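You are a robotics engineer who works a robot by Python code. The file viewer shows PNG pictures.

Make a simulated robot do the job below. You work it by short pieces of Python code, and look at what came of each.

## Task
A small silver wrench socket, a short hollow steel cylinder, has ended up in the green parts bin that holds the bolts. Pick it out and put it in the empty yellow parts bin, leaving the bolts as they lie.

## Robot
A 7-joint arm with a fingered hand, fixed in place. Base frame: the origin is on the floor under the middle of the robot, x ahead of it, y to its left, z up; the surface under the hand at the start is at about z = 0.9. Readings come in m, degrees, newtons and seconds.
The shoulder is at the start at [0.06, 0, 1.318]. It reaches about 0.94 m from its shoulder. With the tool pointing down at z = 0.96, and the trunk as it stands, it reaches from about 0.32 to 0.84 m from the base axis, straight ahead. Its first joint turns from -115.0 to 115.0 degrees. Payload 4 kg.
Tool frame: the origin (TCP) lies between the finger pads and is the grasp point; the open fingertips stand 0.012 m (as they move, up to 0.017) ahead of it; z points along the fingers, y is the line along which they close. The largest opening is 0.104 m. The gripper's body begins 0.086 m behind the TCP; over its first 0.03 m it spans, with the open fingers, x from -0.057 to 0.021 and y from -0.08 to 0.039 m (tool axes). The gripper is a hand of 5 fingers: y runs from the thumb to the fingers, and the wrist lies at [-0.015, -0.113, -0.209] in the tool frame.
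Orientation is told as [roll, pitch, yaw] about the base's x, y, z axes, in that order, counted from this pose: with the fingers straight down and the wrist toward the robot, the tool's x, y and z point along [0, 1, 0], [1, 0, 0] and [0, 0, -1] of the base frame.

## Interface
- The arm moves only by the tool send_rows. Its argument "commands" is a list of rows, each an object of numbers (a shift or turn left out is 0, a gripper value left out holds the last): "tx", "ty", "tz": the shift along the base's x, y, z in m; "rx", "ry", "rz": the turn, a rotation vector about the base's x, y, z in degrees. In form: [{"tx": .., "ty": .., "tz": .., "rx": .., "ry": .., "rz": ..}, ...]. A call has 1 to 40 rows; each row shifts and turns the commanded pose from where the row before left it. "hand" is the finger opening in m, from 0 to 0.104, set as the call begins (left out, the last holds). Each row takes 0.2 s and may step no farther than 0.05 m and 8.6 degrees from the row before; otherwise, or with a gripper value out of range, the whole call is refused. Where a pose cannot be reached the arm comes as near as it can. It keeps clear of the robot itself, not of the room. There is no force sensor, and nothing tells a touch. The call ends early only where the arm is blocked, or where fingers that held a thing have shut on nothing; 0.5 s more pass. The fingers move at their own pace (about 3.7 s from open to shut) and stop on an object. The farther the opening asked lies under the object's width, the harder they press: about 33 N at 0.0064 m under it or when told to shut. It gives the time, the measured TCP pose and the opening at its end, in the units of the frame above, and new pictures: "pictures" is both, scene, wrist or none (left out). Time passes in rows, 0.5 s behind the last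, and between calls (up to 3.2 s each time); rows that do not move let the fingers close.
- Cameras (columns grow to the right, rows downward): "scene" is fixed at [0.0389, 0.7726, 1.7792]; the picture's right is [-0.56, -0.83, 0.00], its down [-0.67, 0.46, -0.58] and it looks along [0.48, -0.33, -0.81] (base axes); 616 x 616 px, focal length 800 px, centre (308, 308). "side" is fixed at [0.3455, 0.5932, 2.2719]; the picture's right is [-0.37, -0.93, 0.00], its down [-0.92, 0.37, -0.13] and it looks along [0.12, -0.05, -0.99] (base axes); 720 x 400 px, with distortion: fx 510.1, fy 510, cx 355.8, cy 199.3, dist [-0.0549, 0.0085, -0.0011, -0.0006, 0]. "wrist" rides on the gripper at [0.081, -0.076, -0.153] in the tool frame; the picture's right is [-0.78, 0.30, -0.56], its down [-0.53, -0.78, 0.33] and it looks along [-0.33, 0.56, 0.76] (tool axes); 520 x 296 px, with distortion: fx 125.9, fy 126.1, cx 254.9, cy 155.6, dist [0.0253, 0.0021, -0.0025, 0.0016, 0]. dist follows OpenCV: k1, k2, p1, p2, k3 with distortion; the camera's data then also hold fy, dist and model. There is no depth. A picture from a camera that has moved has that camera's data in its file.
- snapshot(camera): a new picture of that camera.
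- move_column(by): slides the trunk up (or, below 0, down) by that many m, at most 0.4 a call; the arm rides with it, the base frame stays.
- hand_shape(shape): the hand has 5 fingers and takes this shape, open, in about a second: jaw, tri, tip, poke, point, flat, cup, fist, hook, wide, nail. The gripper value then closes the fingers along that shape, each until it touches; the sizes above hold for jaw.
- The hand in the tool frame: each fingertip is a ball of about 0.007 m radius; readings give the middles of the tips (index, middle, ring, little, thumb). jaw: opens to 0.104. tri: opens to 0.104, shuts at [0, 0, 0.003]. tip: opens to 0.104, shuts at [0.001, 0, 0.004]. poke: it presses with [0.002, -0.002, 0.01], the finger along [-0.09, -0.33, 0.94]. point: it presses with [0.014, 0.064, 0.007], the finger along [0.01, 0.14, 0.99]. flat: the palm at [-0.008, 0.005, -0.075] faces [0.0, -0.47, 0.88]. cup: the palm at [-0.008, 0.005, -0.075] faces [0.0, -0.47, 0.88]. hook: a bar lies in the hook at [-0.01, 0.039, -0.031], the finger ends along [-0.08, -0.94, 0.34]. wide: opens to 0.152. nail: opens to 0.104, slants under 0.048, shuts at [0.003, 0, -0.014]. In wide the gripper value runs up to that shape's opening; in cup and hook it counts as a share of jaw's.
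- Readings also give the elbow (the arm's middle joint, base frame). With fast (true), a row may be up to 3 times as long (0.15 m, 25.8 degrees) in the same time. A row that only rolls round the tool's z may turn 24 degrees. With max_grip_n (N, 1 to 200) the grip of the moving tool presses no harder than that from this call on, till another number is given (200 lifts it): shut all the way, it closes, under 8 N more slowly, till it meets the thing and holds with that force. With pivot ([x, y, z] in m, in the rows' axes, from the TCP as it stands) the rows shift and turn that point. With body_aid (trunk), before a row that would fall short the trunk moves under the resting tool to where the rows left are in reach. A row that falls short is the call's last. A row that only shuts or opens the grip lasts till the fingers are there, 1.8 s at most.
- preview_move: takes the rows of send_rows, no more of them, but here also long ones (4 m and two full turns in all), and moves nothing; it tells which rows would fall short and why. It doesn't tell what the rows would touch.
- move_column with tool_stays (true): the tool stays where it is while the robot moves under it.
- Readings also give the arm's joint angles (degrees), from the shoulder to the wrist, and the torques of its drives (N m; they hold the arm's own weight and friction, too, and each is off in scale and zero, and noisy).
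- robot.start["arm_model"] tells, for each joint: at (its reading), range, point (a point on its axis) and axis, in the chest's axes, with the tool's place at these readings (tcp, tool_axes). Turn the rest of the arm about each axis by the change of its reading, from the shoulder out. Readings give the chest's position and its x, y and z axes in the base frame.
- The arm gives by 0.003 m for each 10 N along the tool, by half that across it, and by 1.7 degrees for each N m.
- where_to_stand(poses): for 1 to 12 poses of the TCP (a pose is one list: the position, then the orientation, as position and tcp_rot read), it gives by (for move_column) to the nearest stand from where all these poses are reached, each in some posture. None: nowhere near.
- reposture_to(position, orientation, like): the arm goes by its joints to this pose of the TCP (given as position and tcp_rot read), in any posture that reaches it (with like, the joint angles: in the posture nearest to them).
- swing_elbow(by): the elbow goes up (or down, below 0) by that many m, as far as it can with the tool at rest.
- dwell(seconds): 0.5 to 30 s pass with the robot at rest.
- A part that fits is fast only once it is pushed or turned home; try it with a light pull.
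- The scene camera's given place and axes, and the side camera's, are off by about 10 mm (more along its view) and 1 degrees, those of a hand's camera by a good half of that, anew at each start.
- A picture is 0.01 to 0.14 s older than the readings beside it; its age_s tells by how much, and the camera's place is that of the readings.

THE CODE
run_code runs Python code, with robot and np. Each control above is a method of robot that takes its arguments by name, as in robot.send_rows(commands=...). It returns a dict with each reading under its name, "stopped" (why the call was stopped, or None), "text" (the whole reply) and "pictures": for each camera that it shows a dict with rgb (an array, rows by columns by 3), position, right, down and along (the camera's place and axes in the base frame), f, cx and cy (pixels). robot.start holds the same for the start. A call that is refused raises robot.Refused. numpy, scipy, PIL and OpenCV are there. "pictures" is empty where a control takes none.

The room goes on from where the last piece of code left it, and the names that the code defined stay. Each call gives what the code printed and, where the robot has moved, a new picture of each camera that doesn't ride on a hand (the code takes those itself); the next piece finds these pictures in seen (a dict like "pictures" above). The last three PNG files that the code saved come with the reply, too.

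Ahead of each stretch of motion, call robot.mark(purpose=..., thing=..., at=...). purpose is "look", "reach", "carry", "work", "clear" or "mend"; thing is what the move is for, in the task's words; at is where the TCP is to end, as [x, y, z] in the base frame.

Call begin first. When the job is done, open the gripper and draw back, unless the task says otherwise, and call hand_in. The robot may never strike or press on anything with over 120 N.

Request:
begin()

```text
The code runs in /workdir/runs/start0.
time_s: 0.0
position: [0.2335, 0.4219, 1.2339]
tcp_rot: [-0.1, 0.0, -0.1]
opening: 0.1037
shape: jaw
fingertips: [[0.0061, 0.0579, 0.0017], [-0.0109, 0.059, 0.0044], [-0.0285, 0.0581, -0.0004], [-0.043, 0.057, -0.0188], [-0.0001, -0.0591, 0.0023]]
joint angles: [-88.8, 20.5, -8.5, 105.1, -41.7, 56.0, 105.4]
joint torques: [0.08, -13.44, -0.4, -6.6, -0.58, 0.17, -0.02]
elbow: [0.0637, 0.1215, 1.6453]
trunk travel left (down, up): [-0.898, 0.092]
chest position: [-0.0003, 0.0027, 1.3171]
chest axes: [[1.0, 0.0, -0.0002], [0.0, 1.0, -0.0019], [0.0002, 0.0019, 1.0]]
at 0 s; pictures: scene, side
```

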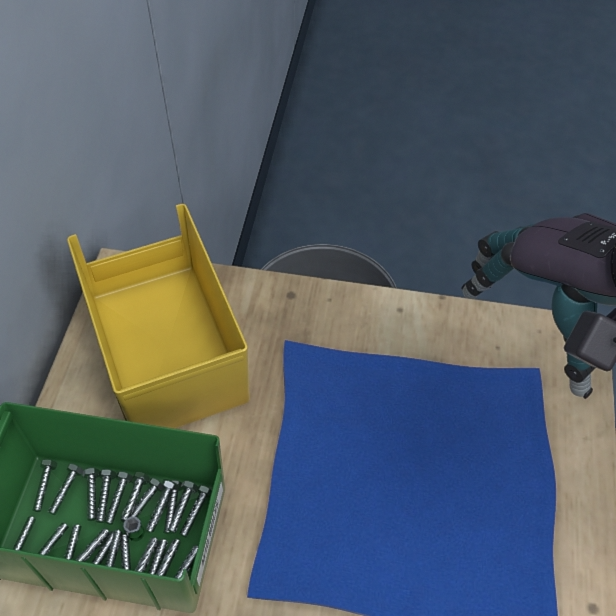

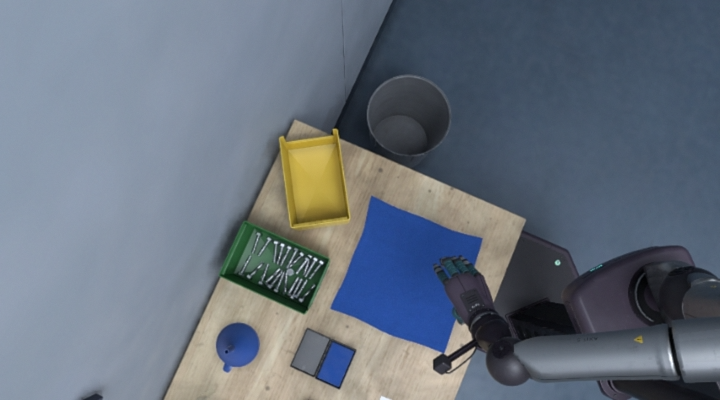

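```python
from PIL import Image
import cv2
S=robot.start
print(S.keys())
for k,v in S['pictures'].items():
    print(k,{a:b for a,b in v.items() if a!='rgb'})
print(S['arm_model'])
def crop(p,box,s,name):
    im=Image.fromarray(p['rgb'] if isinstance(p,dict) else p).crop(box)
    im=im.resize((im.width*s,im.height*s),Image.BICUBIC); im.save(name)
crop(S['pictures']['scene'],(0,390,240,616),4,'a.png')
crop(S['pictures']['side'],(210,110,380,320),5,'b.png')
w=robot.snapshot(camera='wrist')
print({a:b for a,b in w['pictures']['wrist'].items() if a!='rgb'})
crop(w['pictures']['wrist'],(0,0,520,296),2,'c.png')
```

```text
dict_keys(['stopped', 'text', 'time_s', 'position', 'tcp_rot', 'opening', 'shape', 'fingertips', 'joint angles', 'joint torques', 'elbow', 'trunk travel left (down, up)', 'chest position', 'chest axes', 'pictures', 'arm_model'])
scene {'position': array([0.0389, 0.7726, 1.7792]), 'right': array([-0.5643, -0.8256,  0.    ]), 'down': array([-0.6718,  0.4592, -0.5812]), 'along': array([ 0.4798, -0.3279, -0.8138]), 'f': 800.4, 'cx': 308.0, 'cy': 308.0, 'age_s': 0.084}
wrist {'position': array([0.1552, 0.5017, 1.3862]), 'right': array([ 0.2961, -0.7753,  0.5579]), 'down': array([-0.7768, -0.5353, -0.3316]), 'along': array([ 0.5558, -0.3351, -0.7608]), 'f': 125.9, 'cx': 254.9, 'cy': 155.6, 'fy': 126.1, 'dist': array([ 0.0253,  0.0021, -0.0025,  0.0016,  0.    ]), 'model': 'radial', 'age_s': 0.09}
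side {'position': array([0.3455, 0.5932, 2.2719]), 'right': array([-0.3686, -0.9296,  0.    ]), 'down': array([-0.9217,  0.3655, -0.1296]), 'along': array([ 0.1205, -0.0478, -0.9916]), 'f': 510.1, 'cx': 355.8, 'cy': 199.3, 'fy': 510.0, 'dist': array([-0.0549,  0.0085, -0.0011, -0.0006,  0.    ]), 'model': 'radial', 'age_s': 0.086}
{'at': [-88.76, 20.53, -8.54, 105.05, -41.66, 56.0, 105.36], 'range': [[-112.0, 112.0], [-18.0, 155.0], [-147.0, 147.0], [2.0, 152.0], [-164.0, 164.0], [-115.0, 115.0], [-172.0, 172.0]], 'point': [[0.0597, -0.0023, -0.0999], [0.0597, -0.0025, 0.0001], [0.0605, 0.0341, 0.0985], [0.0623, 0.1196, 0.3281], [0.0803, 0.2093, 0.2636], [0.1186, 0.3999, 0.1263], [0.1607, 0.4001, 0.0704]], 'axis': [[0.0002, 0.0019, -1.0], [-0.9998, 0.0217, -0.0002], [0.0074, 0.3488, 0.9372], [-0.9857, 0.1606, -0.052], [0.1609, 0.8011, -0.5766], [-0.7702, -0.2634, -0.5808], [0.6016, 0.0023, -0.7988]], 'slides': [False, False, False, False, False, False, False], 'tcp': [0.232, 0.4155, -0.0829], 'tool_axes': [[-0.0001, 1.0, 0.0028], [1.0, 0.0001, -0.0003], [-0.0003, 0.0028, -1.0]]}
{'position': array([0.1552, 0.5017, 1.3862]), 'right': array([ 0.2961, -0.7753,  0.5579]), 'down': array([-0.7768, -0.5353, -0.3316]), 'along': array([ 0.5558, -0.3351, -0.7608]), 'f': 125.9, 'cx': 254.9, 'cy': 155.6, 'fy': 126.1, 'dist': array([ 0.0253,  0.0021, -0.0025,  0.0016,  0.    ]), 'model': 'radial', 'age_s': 0.09}
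at 0 s; pictures: a.png, b.png, c.png
```

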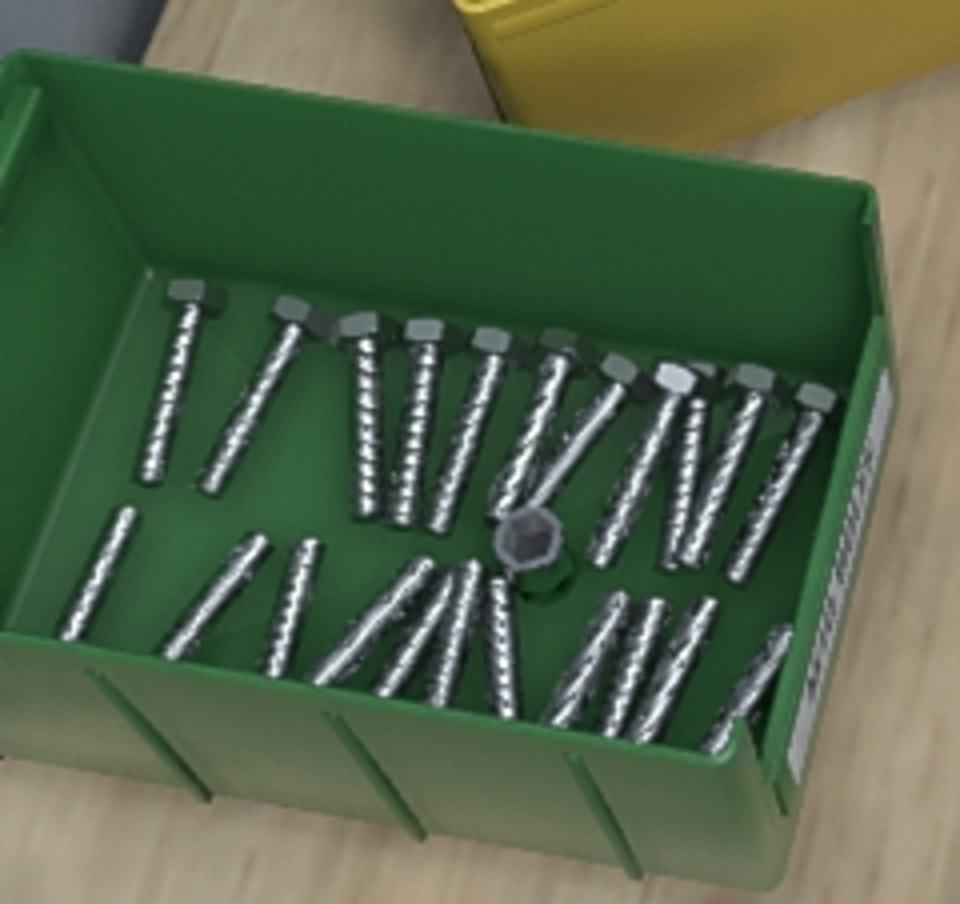

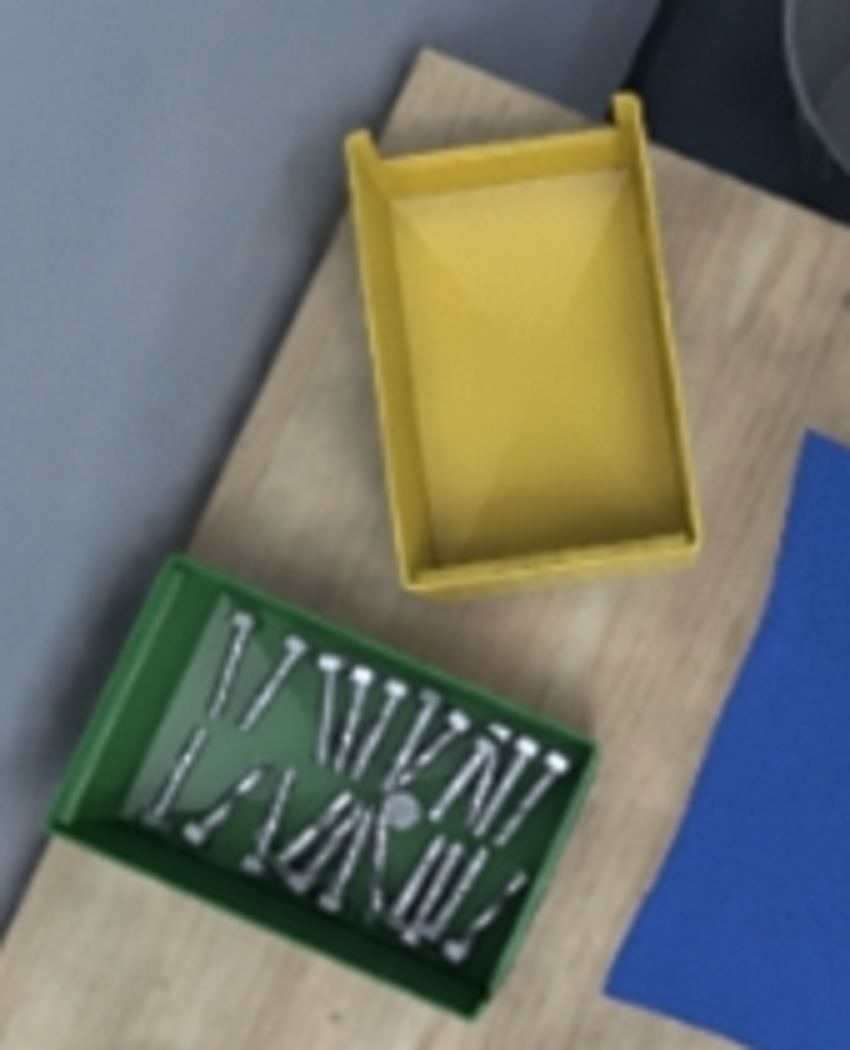

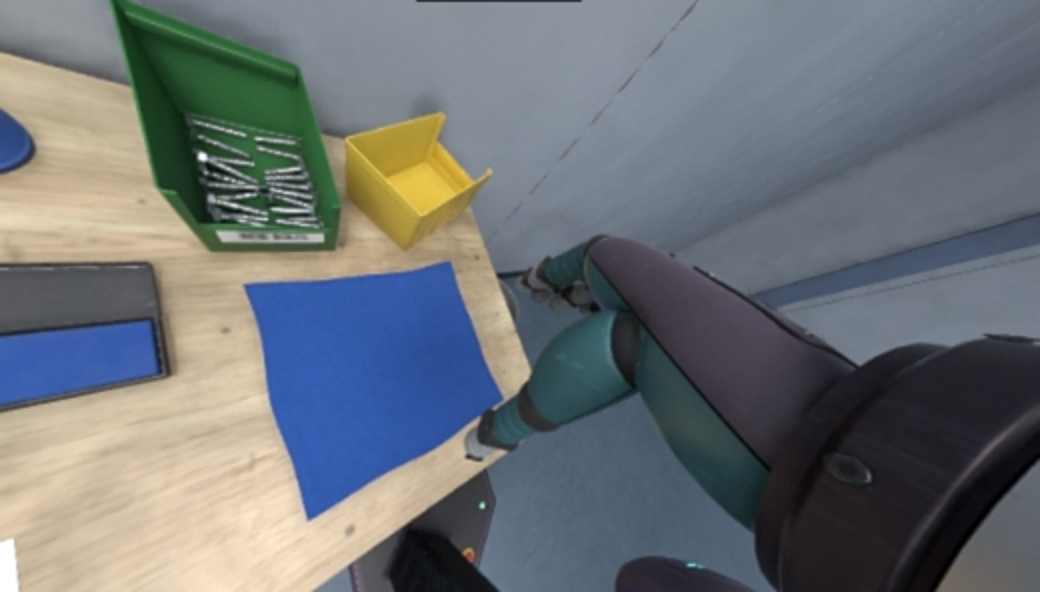

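```python
P0=S['pictures']
def ray(p,u,v):
    K=np.array([[p['f'],0,p['cx']],[0,p.get('fy',p['f']),p['cy']],[0,0,1.]])
    d=p.get('dist',np.zeros(5))
    x,y=cv2.undistortPointsIter(np.array([[[u,v]]],float),K,np.array(d,float),None,None,(3,100,1e-9))[0,0]
    r=x*p['right']+y*p['down']+p['along']
    return np.array(p['position']),r/np.linalg.norm(r)
def proj(p,X):
    K=np.array([[p['f'],0,p['cx']],[0,p.get('fy',p['f']),p['cy']],[0,0,1.]])
    d=p.get('dist',np.zeros(5))
    X=np.atleast_2d(X)-p['position']
    Xc=X@np.array([p['right'],p['down'],p['along']]).T
    return cv2.projectPoints(Xc,np.zeros(3),np.zeros(3),K,np.array(d,float))[0][:,0]
def onz(p,u,v,z):
    o,r=ray(p,u,v); return o+r*(z-o[2])/r[2]
def tri(obs):
    A=np.zeros((3,3));b=np.zeros(3)
    rs=[ray(*o) for o in obs]
    for o,r in rs:
        M=np.eye(3)-np.outer(r,r);A+=M;b+=M@o
    X=np.linalg.solve(A,b)
    return X,[np.linalg.norm(np.cross(X-o,r)) for o,r in rs]
np.set_printoptions(precision=4,suppress=True)
sc,sd,wr=P0['scene'],P0['side'],P0['wrist']
A=lambda x,y:(sc,x/4,390+y/4)
B=lambda x,y:(sd,210+x/5,110+y/5)
C=lambda x,y:(wr,x/2,y/2)
pts={'socket':[A(528,538),B(402,810),C(265,190)],
'g_backR':[A(18,52),B(175,556),C(298,66)],
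'g_frontR_top':[A(872,188),B(597,742),C(340,205)],
'g_frontL_top':[A(725,762),B(470,1018),C(160,187)],
'g_backL':[B(50,828),C(112,-5)],
'cloth1':[(sc,285,340),(sd,372,196),C(451,261)],
'cloth2':[(sc,248,597),(sd,331,308),C(245,284)],
'cloth3':[(sc,540,368),(sd,482,238),C(503,399)],
'y1':[(sc,72,237),B(357,135),C(441,113)],
'y2':[(sc,182,206),B(626,97),C(490,170)],
'y3':[(sc,246,349),B(699,553),C(420,217)],
'y4':[(sc,117,393),B(407,587),C(347,138)],
'tablec':[(sc,103,249),B(424,47)],
}
for k,o in pts.items():
    print(k,tri(o)[0],np.array(tri(o)[1]),'| 2cam',tri(o[:2])[0],np.array(tri(o[:2])[1]))
crop(sc,(100,490,170,560),12,'a.png')
crop(sc,(50,190,290,440),4,'b.png')
crop(sc,(440,190,616,420),4,'c.png')
```

```text
socket [0.3964 0.7526 0.9529] [0.002  0.0044 0.0042] | 2cam [0.3924 0.7537 0.9659] [0.0004 0.0004]
g_backR [0.547  0.8029 1.0444] [0.0036 0.0033 0.0032] | 2cam [0.5427 0.8033 1.0539] [0.002 0.002]
g_frontR_top [0.3878 0.6424 1.0462] [0.0023 0.0038 0.0034] | 2cam [0.3848 0.6447 1.0576] [0.0001 0.0001]
g_frontL_top [0.2879 0.7448 1.0404] [0.0021 0.0046 0.0032] | 2cam [0.2854 0.7455 1.0498] [0.0025 0.0025]
g_backL [0.4452 0.9028 1.0421] [0.0025 0.0025] | 2cam [0.4452 0.9028 1.0421] [0.0025 0.0025]
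cloth1 [0.5032 0.4828 0.9408] [0.0064 0.0048 0.0074] | 2cam [0.4991 0.4894 0.956 ] [0.0024 0.0024]
cloth2 [0.2714 0.6893 0.9232] [0.0013 0.0053 0.0043] | 2cam [0.2685 0.6913 0.9401] [0.0009 0.0009]
cloth3 [0.2906 0.2637 0.9603] [0.0022 0.0011 0.003 ] | 2cam [0.2916 0.2656 0.9637] [0.0003 0.0003]
y1 [0.708  0.6496 1.0503] [0.0057 0.0037 0.0023] | 2cam [0.7036 0.6507 1.0595] [0.004 0.004]
y2 [0.677  0.5173 1.0512] [0.0057 0.0032 0.0041] | 2cam [0.6723 0.521  1.0614] [0.0031 0.0031]
y3 [0.4554 0.5632 1.0496] [0.0061 0.0054 0.0061] | 2cam [0.4505 0.5685 1.068 ] [0.0016 0.0016]
y4 [0.4916 0.7016 1.0466] [0.0028 0.0039 0.0047] | 2cam [0.4875 0.7037 1.0554] [0.0011 0.0011]
tablec [0.7712 0.6053 0.9394] [0.0039 0.0039] | 2cam [0.7712 0.6053 0.9394] [0.0039 0.0039]
at 0 s; pictures: a.png, b.png, c.png
```

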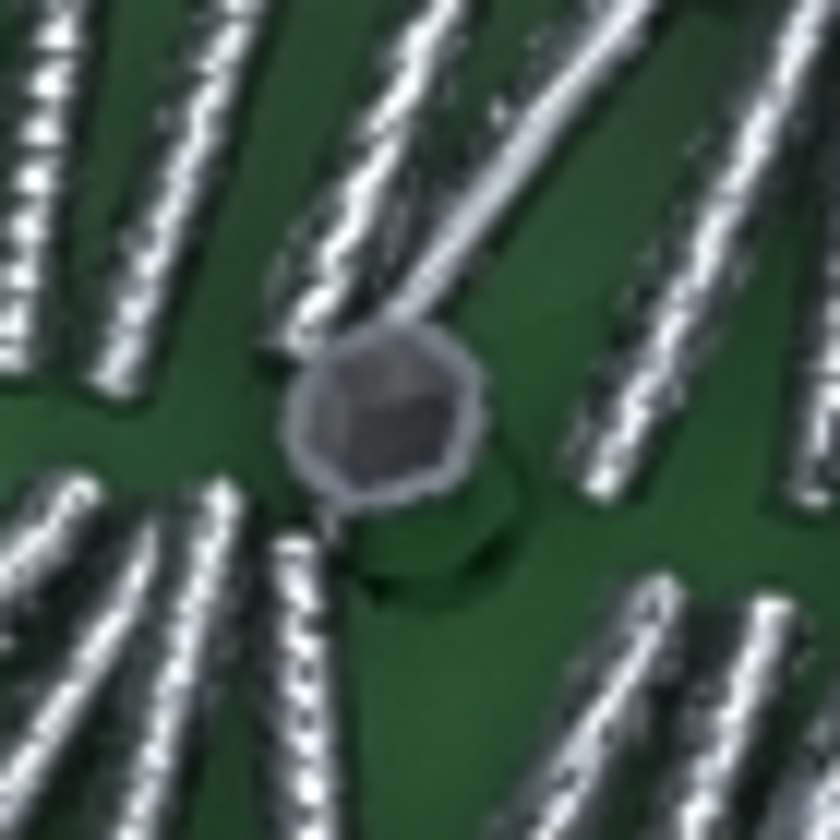

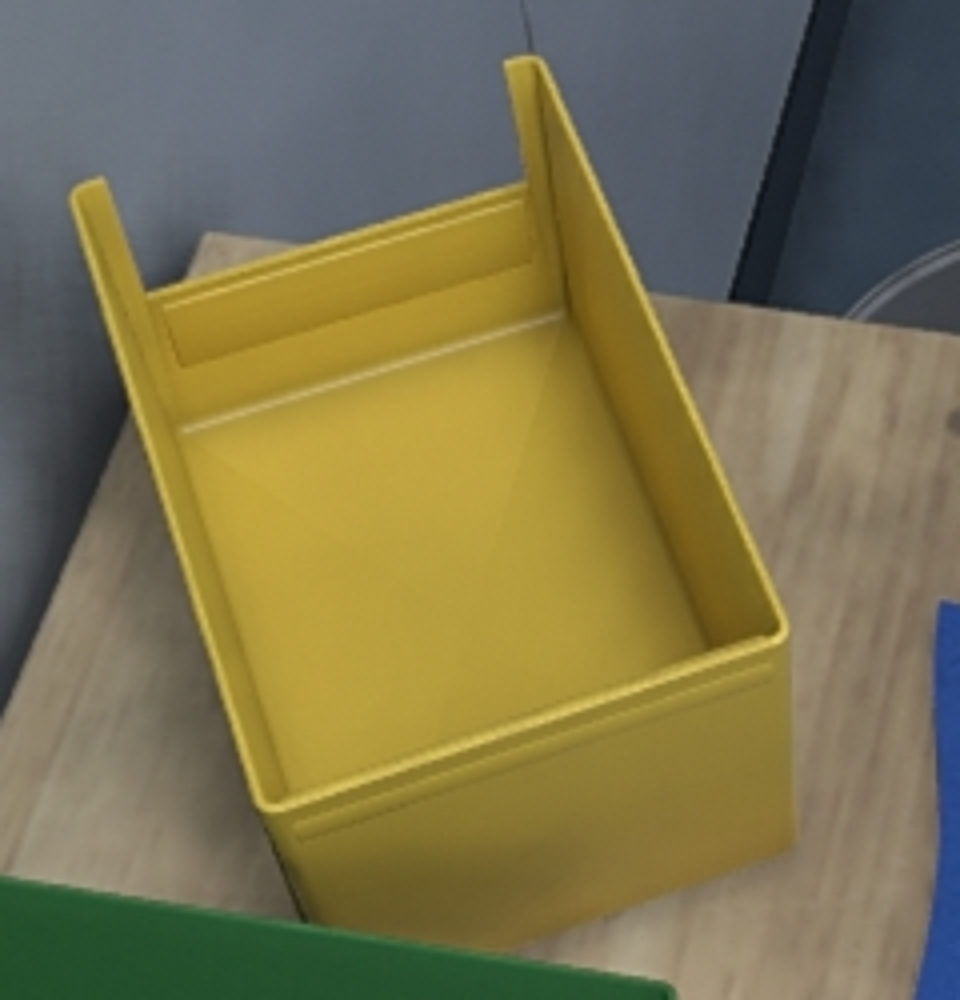

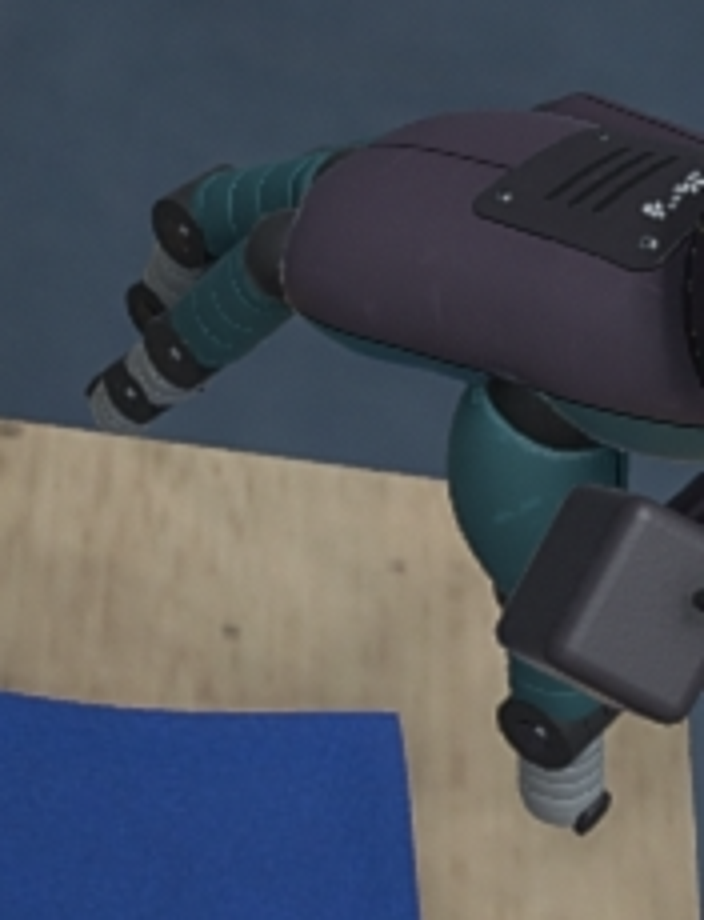

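```python
for poses in ([[0.396,0.753,0.945,0,0,45]],[[0.396,0.753,1.12,0,0,45]],[[0.60,0.615,0.945,0,0,-13]],[[0.60,0.615,1.10,0,0,-13]],[[0.60,0.62,0.945,0,0,5]],[[0.60,0.62,1.10,0,0,5]],
   [[0.396,0.753,0.945,0,0,45],[0.396,0.753,1.10,0,0,45],[0.60,0.615,0.945,0,0,-13],[0.60,0.615,1.10,0,0,-13]],
   [[0.396,0.753,0.945,0,0,45],[0.396,0.753,1.10,0,0,45],[0.60,0.62,0.945,0,0,0],[0.60,0.62,1.10,0,0,0]]):
    print(poses, robot.where_to_stand(poses=poses)['text'])
crop(wr,(40,0,280,150),5,'a.png')
crop(sd,(280,180,540,400),4,'b.png')
crop(wr,(0,110,300,296),4,'c.png')
```

```text
[[0.396, 0.753, 0.945, 0, 0, 45]] by: None
[[0.396, 0.753, 1.12, 0, 0, 45]] by: None
[[0.6, 0.615, 0.945, 0, 0, -13]] by: None
[[0.6, 0.615, 1.1, 0, 0, -13]] by: None
[[0.6, 0.62, 0.945, 0, 0, 5]] by: None
[[0.6, 0.62, 1.1, 0, 0, 5]] by: None
[[0.396, 0.753, 0.945, 0, 0, 45], [0.396, 0.753, 1.1, 0, 0, 45], [0.6, 0.615, 0.945, 0, 0, -13], [0.6, 0.615, 1.1, 0, 0, -13]] by: None
[[0.396, 0.753, 0.945, 0, 0, 45], [0.396, 0.753, 1.1, 0, 0, 45], [0.6, 0.62, 0.945, 0, 0, 0], [0.6, 0.62, 1.1, 0, 0, 0]] by: None
at 0 s; pictures: scene, side, a.png, b.png, c.png
```

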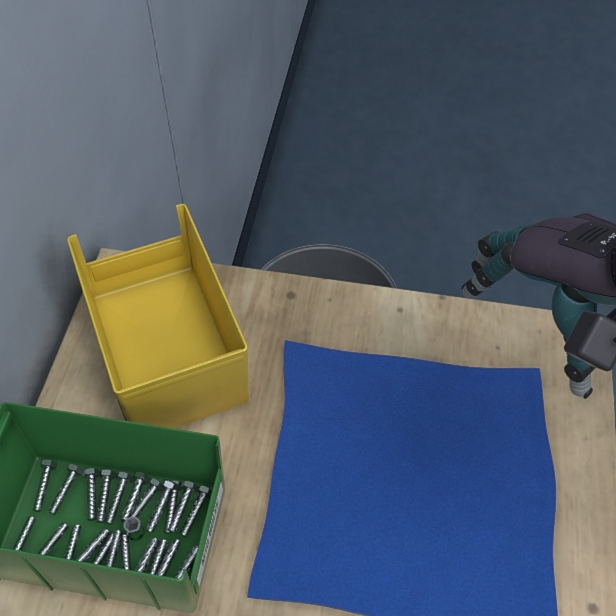

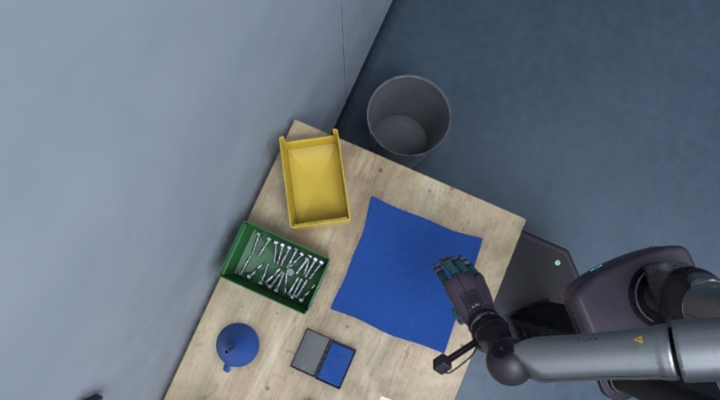

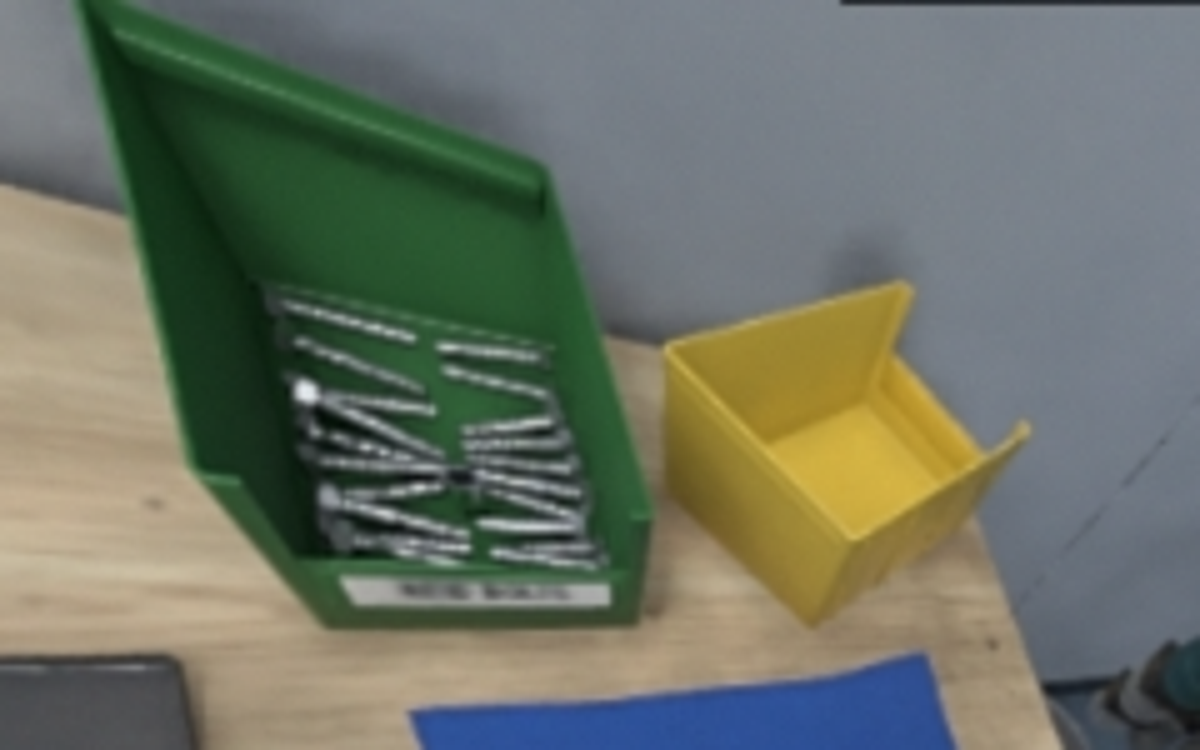

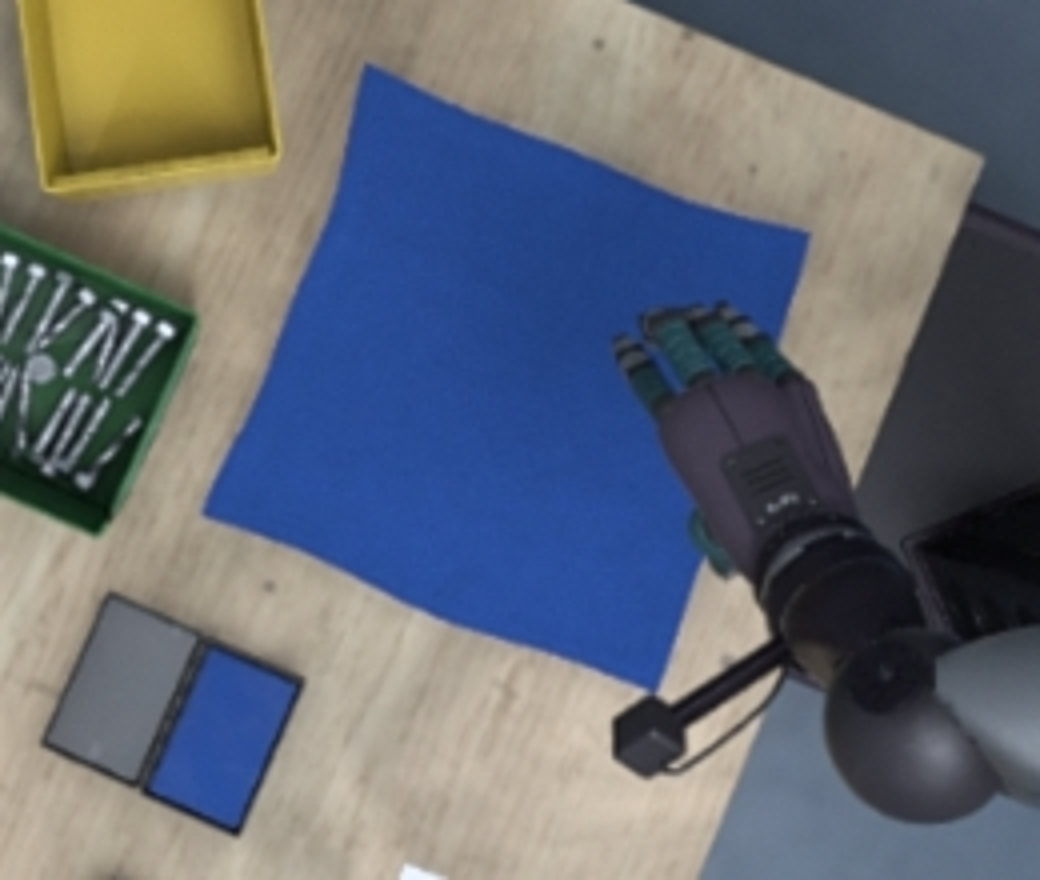

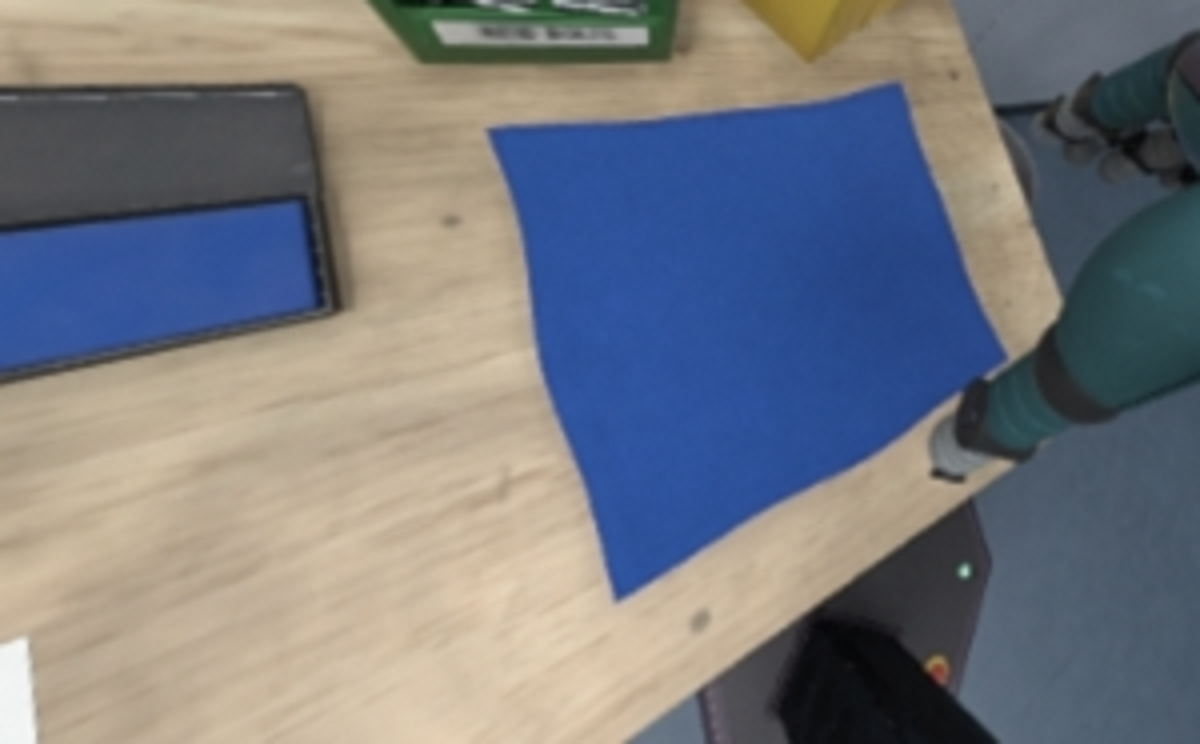

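```python
from scipy.spatial.transform import Rotation as Rot
print(robot.preview_move(commands=[dict(tx=0.396-0.2335,ty=0.753-0.4219,tz=1.10-1.2339,rz=45),dict(tz=-0.155)])['text'])
print(robot.where_to_stand(poses=[[0.2335,0.4219,1.2339,0,0,0]])['text'])
for pit in (0,-5,-10,-15,-20,-25,-30):
    print(pit,[robot.where_to_stand(poses=[p])['text'] for p in ([0.396,0.753,0.945,0,pit,45],[0.396,0.753,0.945,0,pit,55],[0.56,0.60,0.945,0,pit,45],[0.58,0.61,0.945,0,pit,20],[0.60,0.615,0.945,0,pit,-13])])
```

```text
would fall short: row 1, 2 (row 1: joint 4 at its end (1 is at the shoulder); short by 0.012 m and 1.0 degrees; no clear posture reaches the last pose from here; with body_aid the robot looks for a place from which the rows are in reach)
fingertips at the last pose, as now bent (base frame): [[0.432, 0.795, 0.942], [0.444, 0.784, 0.941], [0.456, 0.772, 0.945], [0.466, 0.76, 0.964], [0.353, 0.708, 0.943]]
by: 0.0
0 ['by: None', 'by: None', 'by: None', 'by: None', 'by: None']
-5 ['by: None', 'by: None', 'by: -0.1', 'by: None', 'by: None']
-10 ['by: None', 'by: None', 'by: -0.1', 'by: None', 'by: None']
-15 ['by: None', 'by: -0.2', 'by: -0.2', 'by: -0.2', 'by: None']
-20 ['by: -0.2', 'by: -0.2', 'by: -0.2', 'by: -0.2', 'by: None']
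-25 ['by: -0.2', 'by: -0.2', 'by: -0.2', 'by: -0.2', 'by: None']
-30 ['by: -0.2', 'by: -0.2', 'by: -0.2', 'by: -0.2', 'by: None']
at 0 s; pictures: scene, side
```

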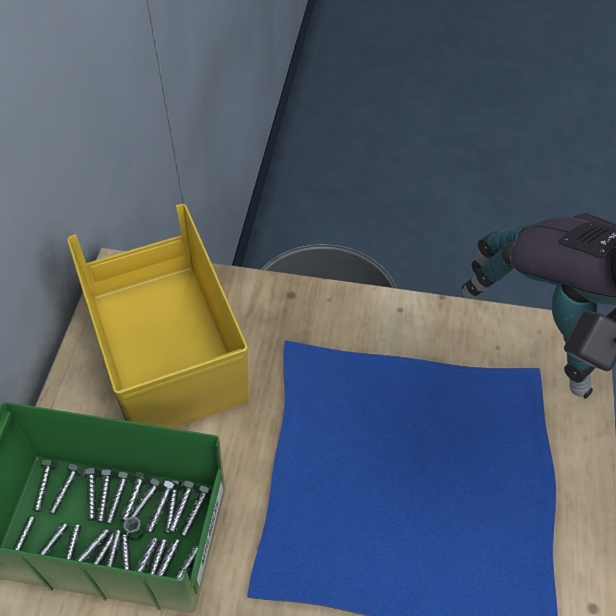

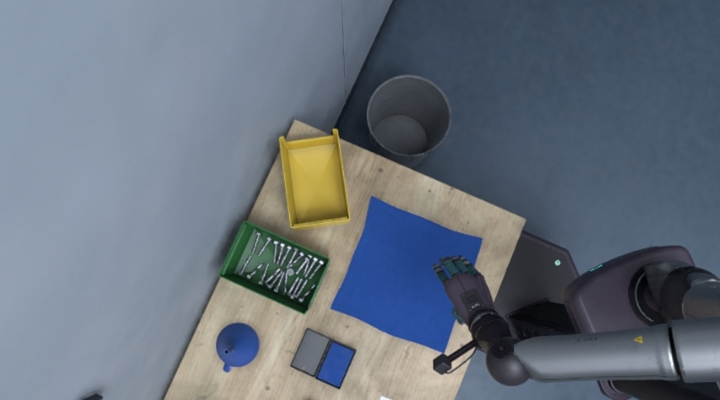

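```python
def avg(cam,n=4):
    ps=[robot.snapshot(camera=cam)['pictures'][cam] for _ in range(n)]
    p=dict(ps[-1]); p['rgb']=np.mean([q['rgb'] for q in ps],0).round().astype(np.uint8); return p
from PIL import ImageDraw
def tiles(items,name,r=10,s=10,cols=6):
    n=len(items); W=2*r*s
    out=Image.new('RGB',(cols*W,((n+cols-1)//cols)*W))
    for i,(lab,p,u,v) in enumerate(items):
        M=np.array([[1/s,0,u-r+0.5/s],[0,1/s,v-r+0.5/s]])
        t=cv2.warpAffine(p['rgb'],M,(W,W),flags=cv2.INTER_CUBIC|cv2.WARP_INVERSE_MAP)
        im=Image.fromarray(t);d=ImageDraw.Draw(im)
        c=W//2
        d.ellipse((c-2,c-2,c+2,c+2),fill='red'); d.text((3,3),lab,fill='magenta'); d.rectangle((0,0,W-1,W-1),outline='white')
        out.paste(im,((i%cols)*W,(i//cols)*W))
    out.save(name)
# pixel-index coordinates (centre of pixel = integer)
A=lambda x,y:('sc',x/4-.5,390+y/4-.5)
A2=lambda x,y:('sc',50+x/4-.5,190+y/4-.5)
B=lambda x,y:('sd',210+x/5-.5,110+y/5-.5)
B2=lambda x,y:('sd',280+x/4-.5,180+y/4-.5)
C=lambda x,y:('w0',40+x/5-.5,y/5-.5)
C2=lambda x,y:('w0',x/4-.5,110+y/4-.5)
views={'sc':sc,'sd':sd,'w0':wr}
F={'socket':[A(528,538),B(402,810)],
'gBR':[A(18,52),B(175,556),C(546,165)],
'gFR':[A(872,188),B(597,742),C(650,514)],
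'gFL':[A(725,762),B(472,1018),C(197,472)],
'cloth1':[('sc',284.5,340),B2(366,63),C2(901,83)],
'cloth2':[('sc',247.5,596.5),B2(203,514),C2(487,129)],
'cloth3':[('sc',539.5,368),B2(810,234),C2(1007,358)],
'cloth4':[B2(657,694),C2(616,602)],
'y1':[A2(74,192),B(350,135),C(906,283)],
'y2':[A2(538,58),B(636,95),C(1029,428)],
'y3':[A2(787,637),B(699,553),C(851,541)],
'y4':[A2(264,810),B(407,589),C(667,347)],
'knot1':[B2(269,586),C2(451,220)],
'knot2':[('sc',290.5,295),B2(599,44),C2(953,75)],
'knot3':[('sc',593,608),B2(729,663),C2(700,620)],
'knot4':[('sc',399.5,310),B2(688,35)],
'ybot':[A2(795,847),C(815,626)],
'gbotFL':[A(772,890),C(326,627)],
'tablec':[A2(205,232),B(424,47)],
}
tiles([(k+' '+o[0],views[o[0]],o[1],o[2]) for k,os in F.items() for o in os],'a.png',r=8,s=10,cols=8)
```

```text
at 0 s; pictures: a.png
```

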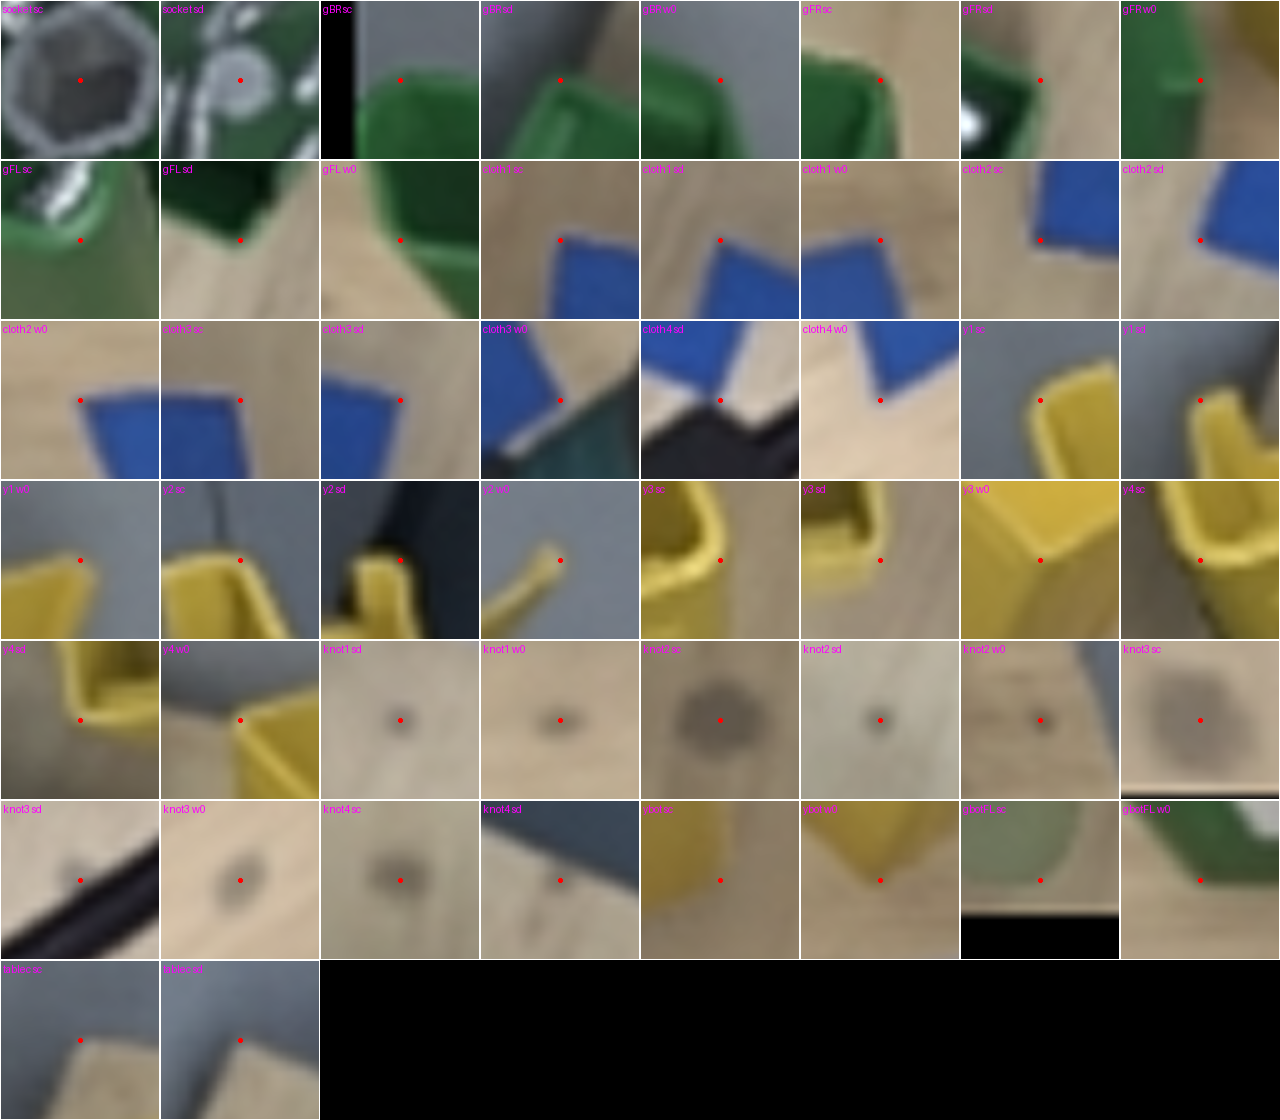

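```python
from scipy.optimize import least_squares
R0=np.array([[0,1,0],[1,0,0],[0,0,-1.]]).T
def Rtool(rpy): return Rot.from_euler('xyz',rpy,degrees=True).as_matrix()@R0
def tips(r): return np.array(r['position'])+np.array(r['fingertips'])@Rtool(r['tcp_rot']).T
def corr(p,e):
    q=dict(p); M=np.array([p['right'],p['down'],p['along']]).T
    M2=M@Rot.from_rotvec(e[3:6]).as_matrix()
    q['position']=p['position']+M@e[:3]; q['right'],q['down'],q['along']=M2.T
    return q
cam_of=lambda v:0 if v.startswith('sc') else 1 if v.startswith('sd') else 2
table=['cloth1','cloth2','cloth3','cloth4','knot1','knot2','knot3','knot4','ybot','gbotFL','tablec']
rim=['gBR','gFR','gFL','y1','y2','y3','y4']
sig={'ybot':2,'gbotFL':2}
T0=tips(S)
known=[(T0[0],('sc',440+115/4,190+405/4),2.5),(T0[4],('sc',440+566/4,190+803/4),3),(T0[0],B2(626,345),1.5),
       (T0[0],C2(1050,128),1.5),(T0[4],C2(950,455),1.5)]
def bundle():
    names=list(F)
    X0=np.array([tri([(views[o[0]],o[1],o[2]) for o in F[k]])[0] for k in names])
    def res(x):
        E=x[:18].reshape(3,6); zt,zr=x[18:20]; X=x[20:].reshape(-1,3)
        V={k:corr(p,E[cam_of(k)]) for k,p in views.items()}
        r=[]
        for i,s in enumerate((1,1,.55)):
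            r+=list(E[i,:3]/(np.array([.007,.007,.012])*s))+list(E[i,3:]/np.radians(.7*s))
        for k,Xk in zip(names,X):
            for o in F[k]: r+=list((proj(V[o[0]],Xk)[0]-o[1:3])/sig.get(k,.6))
            if k in table: r.append((Xk[2]-zt-(0.0015 if 'cloth' in k else 0))/.001)
            if k in rim: r.append((Xk[2]-zr)/.001)
        for Xk,o,s in known: r+=list((proj(V[o[0]],Xk)[0]-o[1:3])/s)
        return np.array(r)
    o=least_squares(res,np.r_[np.zeros(18),.92,1.045,X0.ravel()],x_scale=.01,loss='soft_l1',f_scale=2)
    x=o.x; sdv=np.sqrt(np.diag(np.linalg.inv(o.jac.T@o.jac)))
    E=x[:18].reshape(3,6)
    print('cost',o.cost,len(o.fun)-len(x)); print(E[:,:3]*1000,np.degrees(E[:,3:])); print('table, rim',x[18:20],sdv[18:20])
    W=dict(zip(names,x[20:].reshape(-1,3)))
    for k,s in zip(names,sdv[20:].reshape(-1,3)): print(k,W[k],s)
    print('known res',o.fun[-2*len(known):])
    return E,W,{k:corr(p,E[cam_of(k)]) for k,p in views.items()},x[18],x[19]
E,W,V,zt,zr=bundle()
for lab,o in dict(chestfront=('sd',563,297),tc=('sd',526,219),te=('sd',454,399)).items():
    print(lab,[onz(V[o[0]],o[1],o[2],z) for z in (zt,1.1,1.25)])
print('wall foot',onz(V['sd'],392,0,0),onz(V['sd'],340,130,0))
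```

```text
cost 312.150357893118 69
[[-0.9873  1.5699 17.1398]
 [ 6.1314 -2.588   2.1084]
 [ 1.4862  2.5835  9.6026]] [[-0.0949  0.642   0.3329]
 [ 0.3698  0.1152 -0.8455]
 [-0.3062 -0.0594 -0.0709]]
table, rim [0.9152 1.0355] [0.0073 0.0058]
socket [0.3988 0.7428 0.9453] [0.004  0.0035 0.0079]
gBR [0.5496 0.7929 1.0356] [0.005  0.0041 0.0058]
gFR [0.3914 0.633  1.0356] [0.0032 0.0027 0.0058]
gFL [0.289  0.7337 1.0351] [0.0027 0.0032 0.0058]
cloth1 [0.514  0.4718 0.9169] [0.0046 0.0031 0.0073]
cloth2 [0.2737 0.6799 0.9168] [0.0027 0.003  0.0073]
cloth3 [0.3004 0.2362 0.9168] [0.0028 0.0044 0.0073]
cloth4 [0.0605 0.4452 0.9167] [0.0024 0.0029 0.0074]
y1 [0.7168 0.643  1.0353] [0.0066 0.0037 0.0058]
y2 [0.6851 0.503  1.0355] [0.0062 0.0034 0.0058]
y3 [0.4622 0.5535 1.0358] [0.0038 0.0026 0.0058]
y4 [0.4954 0.693  1.0355] [0.0043 0.0032 0.0058]
knot1 [0.2148 0.6549 0.9151] [0.0025 0.003  0.0073]
knot2 [0.5676 0.4247 0.9158] [0.0053 0.0035 0.0073]
knot3 [0.0609 0.3941 0.9151] [0.0023 0.0032 0.0073]
knot4 [0.4698 0.3199 0.9144] [0.0043 0.004  0.0074]
ybot [0.4676 0.5555 0.9152] [0.0049 0.0036 0.0073]
gbotFL [0.2936 0.734  0.9151] [0.0035 0.0038 0.0073]
tablec [0.7852 0.5934 0.9151] [0.0078 0.004  0.0074]
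known res [ 1.0992  0.1975 -0.5113 -0.3395  0.3564  0.4167 -0.5365  1.7435  0.3397
 -1.3466]
chestfront [array([0.0789, 0.0952, 0.9152]), array([0.1153, 0.1622, 1.1   ]), array([0.1448, 0.2166, 1.25  ])]
tc [array([0.3054, 0.1065, 0.9152]), array([0.3109, 0.172 , 1.1   ]), array([0.3154, 0.2251, 1.25  ])]
te [array([-0.0573,  0.4633,  0.9152]), array([-0.0023,  0.4801,  1.1   ]), array([0.0423, 0.4937, 1.25  ])]
wall foot [ 1.4724 -0.0369  0.    ] [0.9591 0.4212 0.    ]
at 0 s; pictures: none, as the robot has not moved
```

```python
def resid():
    for k in F: print(k,[(o[0],np.round(proj(V[o[0]],W[k])[0]-o[1:3],1)) for o in F[k]])
resid()
```

```text
socket [('sc', array([ 0.1, -0. ])), ('sd', array([-0.2, -0. ]))]
gBR [('sc', array([-0.1,  0.1])), ('sd', array([ 0.2, -0.2])), ('w0', array([ 0., -0.]))]
gFR [('sc', array([-0.2,  0.1])), ('sd', array([0.1, 0.4])), ('w0', array([0.6, 0.1]))]
gFL [('sc', array([-0.2, -0.4])), ('sd', array([0.4, 0.6])), ('w0', array([-0.2,  0.2]))]
cloth1 [('sc', array([-0.1,  0.3])), ('sd', array([ 0.5, -0.4])), ('w0', array([-0. , -0.3]))]
cloth2 [('sc', array([0., 0.])), ('sd', array([-0.2, -0. ])), ('w0', array([0.1, 0.1]))]
cloth3 [('sc', array([-0.4,  0.2])), ('sd', array([ 0.7, -0. ])), ('w0', array([0.2, 0.3]))]
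cloth4 [('sd', array([-0., -0.])), ('w0', array([0., 0.]))]
y1 [('sc', array([-0.1, -0.1])), ('sd', array([0.1, 0.2])), ('w0', array([-0.1,  0. ]))]
y2 [('sc', array([-0.2, -0.1])), ('sd', array([0.1, 0.3])), ('w0', array([0.3, 0.5]))]
y3 [('sc', array([0.1, 0.5])), ('sd', array([ 0.1, -0.9])), ('w0', array([ 0.2, -0.3]))]
y4 [('sc', array([0.2, 0. ])), ('sd', array([-0.1, -0.5])), ('w0', array([-0.4, -0.1]))]
knot1 [('sd', array([ 0.3, -0.1])), ('w0', array([-0.1, -0.2]))]
knot2 [('sc', array([0.7, 0.6])), ('sd', array([-48.6, -20.1])), ('w0', array([0.1, 0.3]))]
knot3 [('sc', array([ 0. , -0.1])), ('sd', array([-0. ,  0.3])), ('w0', array([ 0. , -0.1]))]
knot4 [('sc', array([ 0.5, -1. ])), ('sd', array([-21.6,   2.1]))]
ybot [('sc', array([ 0. , -0.4])), ('w0', array([-1. ,  0.4]))]
gbotFL [('sc', array([ 0.1, -0.4])), ('w0', array([-0.7, -0. ]))]
tablec [('sc', array([-0.2, -0.1])), ('sd', array([0.3, 0.1]))]
at 0 s; pictures: none, as the robot has not moved
```

```python
F['knot2']=[('sc',290.5,295),C2(953,75)]
F['knot4']=[('sc',399.5,310),B2(599,44)]
E,W,V,zt,zr=bundle()
# hand features in tool frame
Rt=Rtool(S['tcp_rot']);pt=np.array(S['position'])
tool=lambda X:(X-pt)@Rt
H=lambda x,y:(V['sc'],440+x/4-.5,190+y/4-.5)
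Hs=lambda x,y:(V['sd'],280+x/4-.5,180+y/4-.5)
print('index mcp',tool(tri([H(285,255),Hs(660,408)])[0]))
print('plate corner',tool(tri([H(475,210),Hs(724,463)])[0]))
print('plate corner2',tool(tri([H(650,268),Hs(757,535)])[0]))
def overlay(p,box,s,sph,name):
    im=Image.fromarray(p['rgb']).crop(box); im=im.resize((im.width*s,im.height*s),Image.BICUBIC); d=ImageDraw.Draw(im)
    for X,r in sph:
        z=(X-p['position'])@p['along']
        if z<0.02: continue
        u,v=proj(p,X)[0]; u=(u+.5-box[0])*s; v=(v+.5-box[1])*s; rr=max(r*p['f']/z*s,1)
        d.ellipse((u-rr,v-rr,u+rr,v+rr),outline='red')
    im.save(name)
wristT=np.array([-0.015,-0.113,-0.209]); ax=np.array([0,0.6,0.8])
sph=[(np.array(t),.007) for t in S['fingertips']]+[(wristT,.045),(wristT+ax*.07,.04),(wristT+ax*.11,.035),(np.array([0.081,-0.076,-0.153]),.003),(np.array([0.081,-0.076,-0.153])-.015*np.array([-0.33,0.56,0.76]),.022)]
sph=[(pt+Rt@c,r) for c,r in sph]
overlay(V['sd'],(410,240,560,400),6,sph,'a.png')
overlay(V['sc'],(440,190,616,420),4,sph,'b.png')
```

```text
cost 14.190992217049391 67
[[ 1.3403  0.908  17.1553]
 [ 4.64   -0.8723 -0.2663]
 [ 1.3983  2.8088 10.3774]] [[-0.1252  0.4608  0.4427]
 [ 0.4974  0.1846 -0.7513]
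 [-0.2659 -0.0497 -0.0037]]
table, rim [0.9133 1.0345] [0.0073 0.0058]
socket [0.4003 0.7433 0.9438] [0.004  0.0035 0.008 ]
gBR [0.5515 0.7933 1.0347] [0.005  0.0041 0.0058]
gFR [0.3925 0.633  1.0347] [0.0032 0.0026 0.0058]
gFL [0.29   0.734  1.0341] [0.0026 0.0031 0.0058]
cloth1 [0.5157 0.4716 0.9149] [0.0046 0.0031 0.0073]
cloth2 [0.2749 0.6803 0.9149] [0.0026 0.0029 0.0073]
cloth3 [0.3012 0.236  0.9149] [0.0027 0.0044 0.0073]
cloth4 [0.0608 0.4451 0.9148] [0.0024 0.0029 0.0074]
y1 [0.7189 0.643  1.0344] [0.0066 0.0037 0.0058]
y2 [0.6869 0.5026 1.0345] [0.0062 0.0034 0.0058]
y3 [0.4634 0.5534 1.0349] [0.0038 0.0026 0.0058]
y4 [0.4968 0.6932 1.0346] [0.0043 0.0032 0.0058]
knot1 [0.2156 0.6553 0.9132] [0.0025 0.003  0.0074]
knot2 [0.5712 0.4247 0.9133] [0.0053 0.0034 0.0074]
knot3 [0.0615 0.3942 0.9132] [0.0023 0.0032 0.0073]
knot4 [0.4702 0.3214 0.9131] [0.0041 0.0039 0.0074]
ybot [0.4693 0.5556 0.9133] [0.0049 0.0036 0.0074]
gbotFL [0.2949 0.7346 0.9132] [0.0035 0.0038 0.0074]
tablec [0.7882 0.5933 0.9132] [0.0078 0.004  0.0074]
known res [ 1.0252  0.2189 -0.5324 -0.334   0.3881  0.4287 -0.5087  1.6798  0.3609
 -1.1489]
index mcp [ 0.0143  0.0298 -0.0827]
plate corner [ 0.0034  0.0013 -0.1155]
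plate corner2 [ 0.0043 -0.0312 -0.1335]
at 0 s; pictures: a.png, b.png
```

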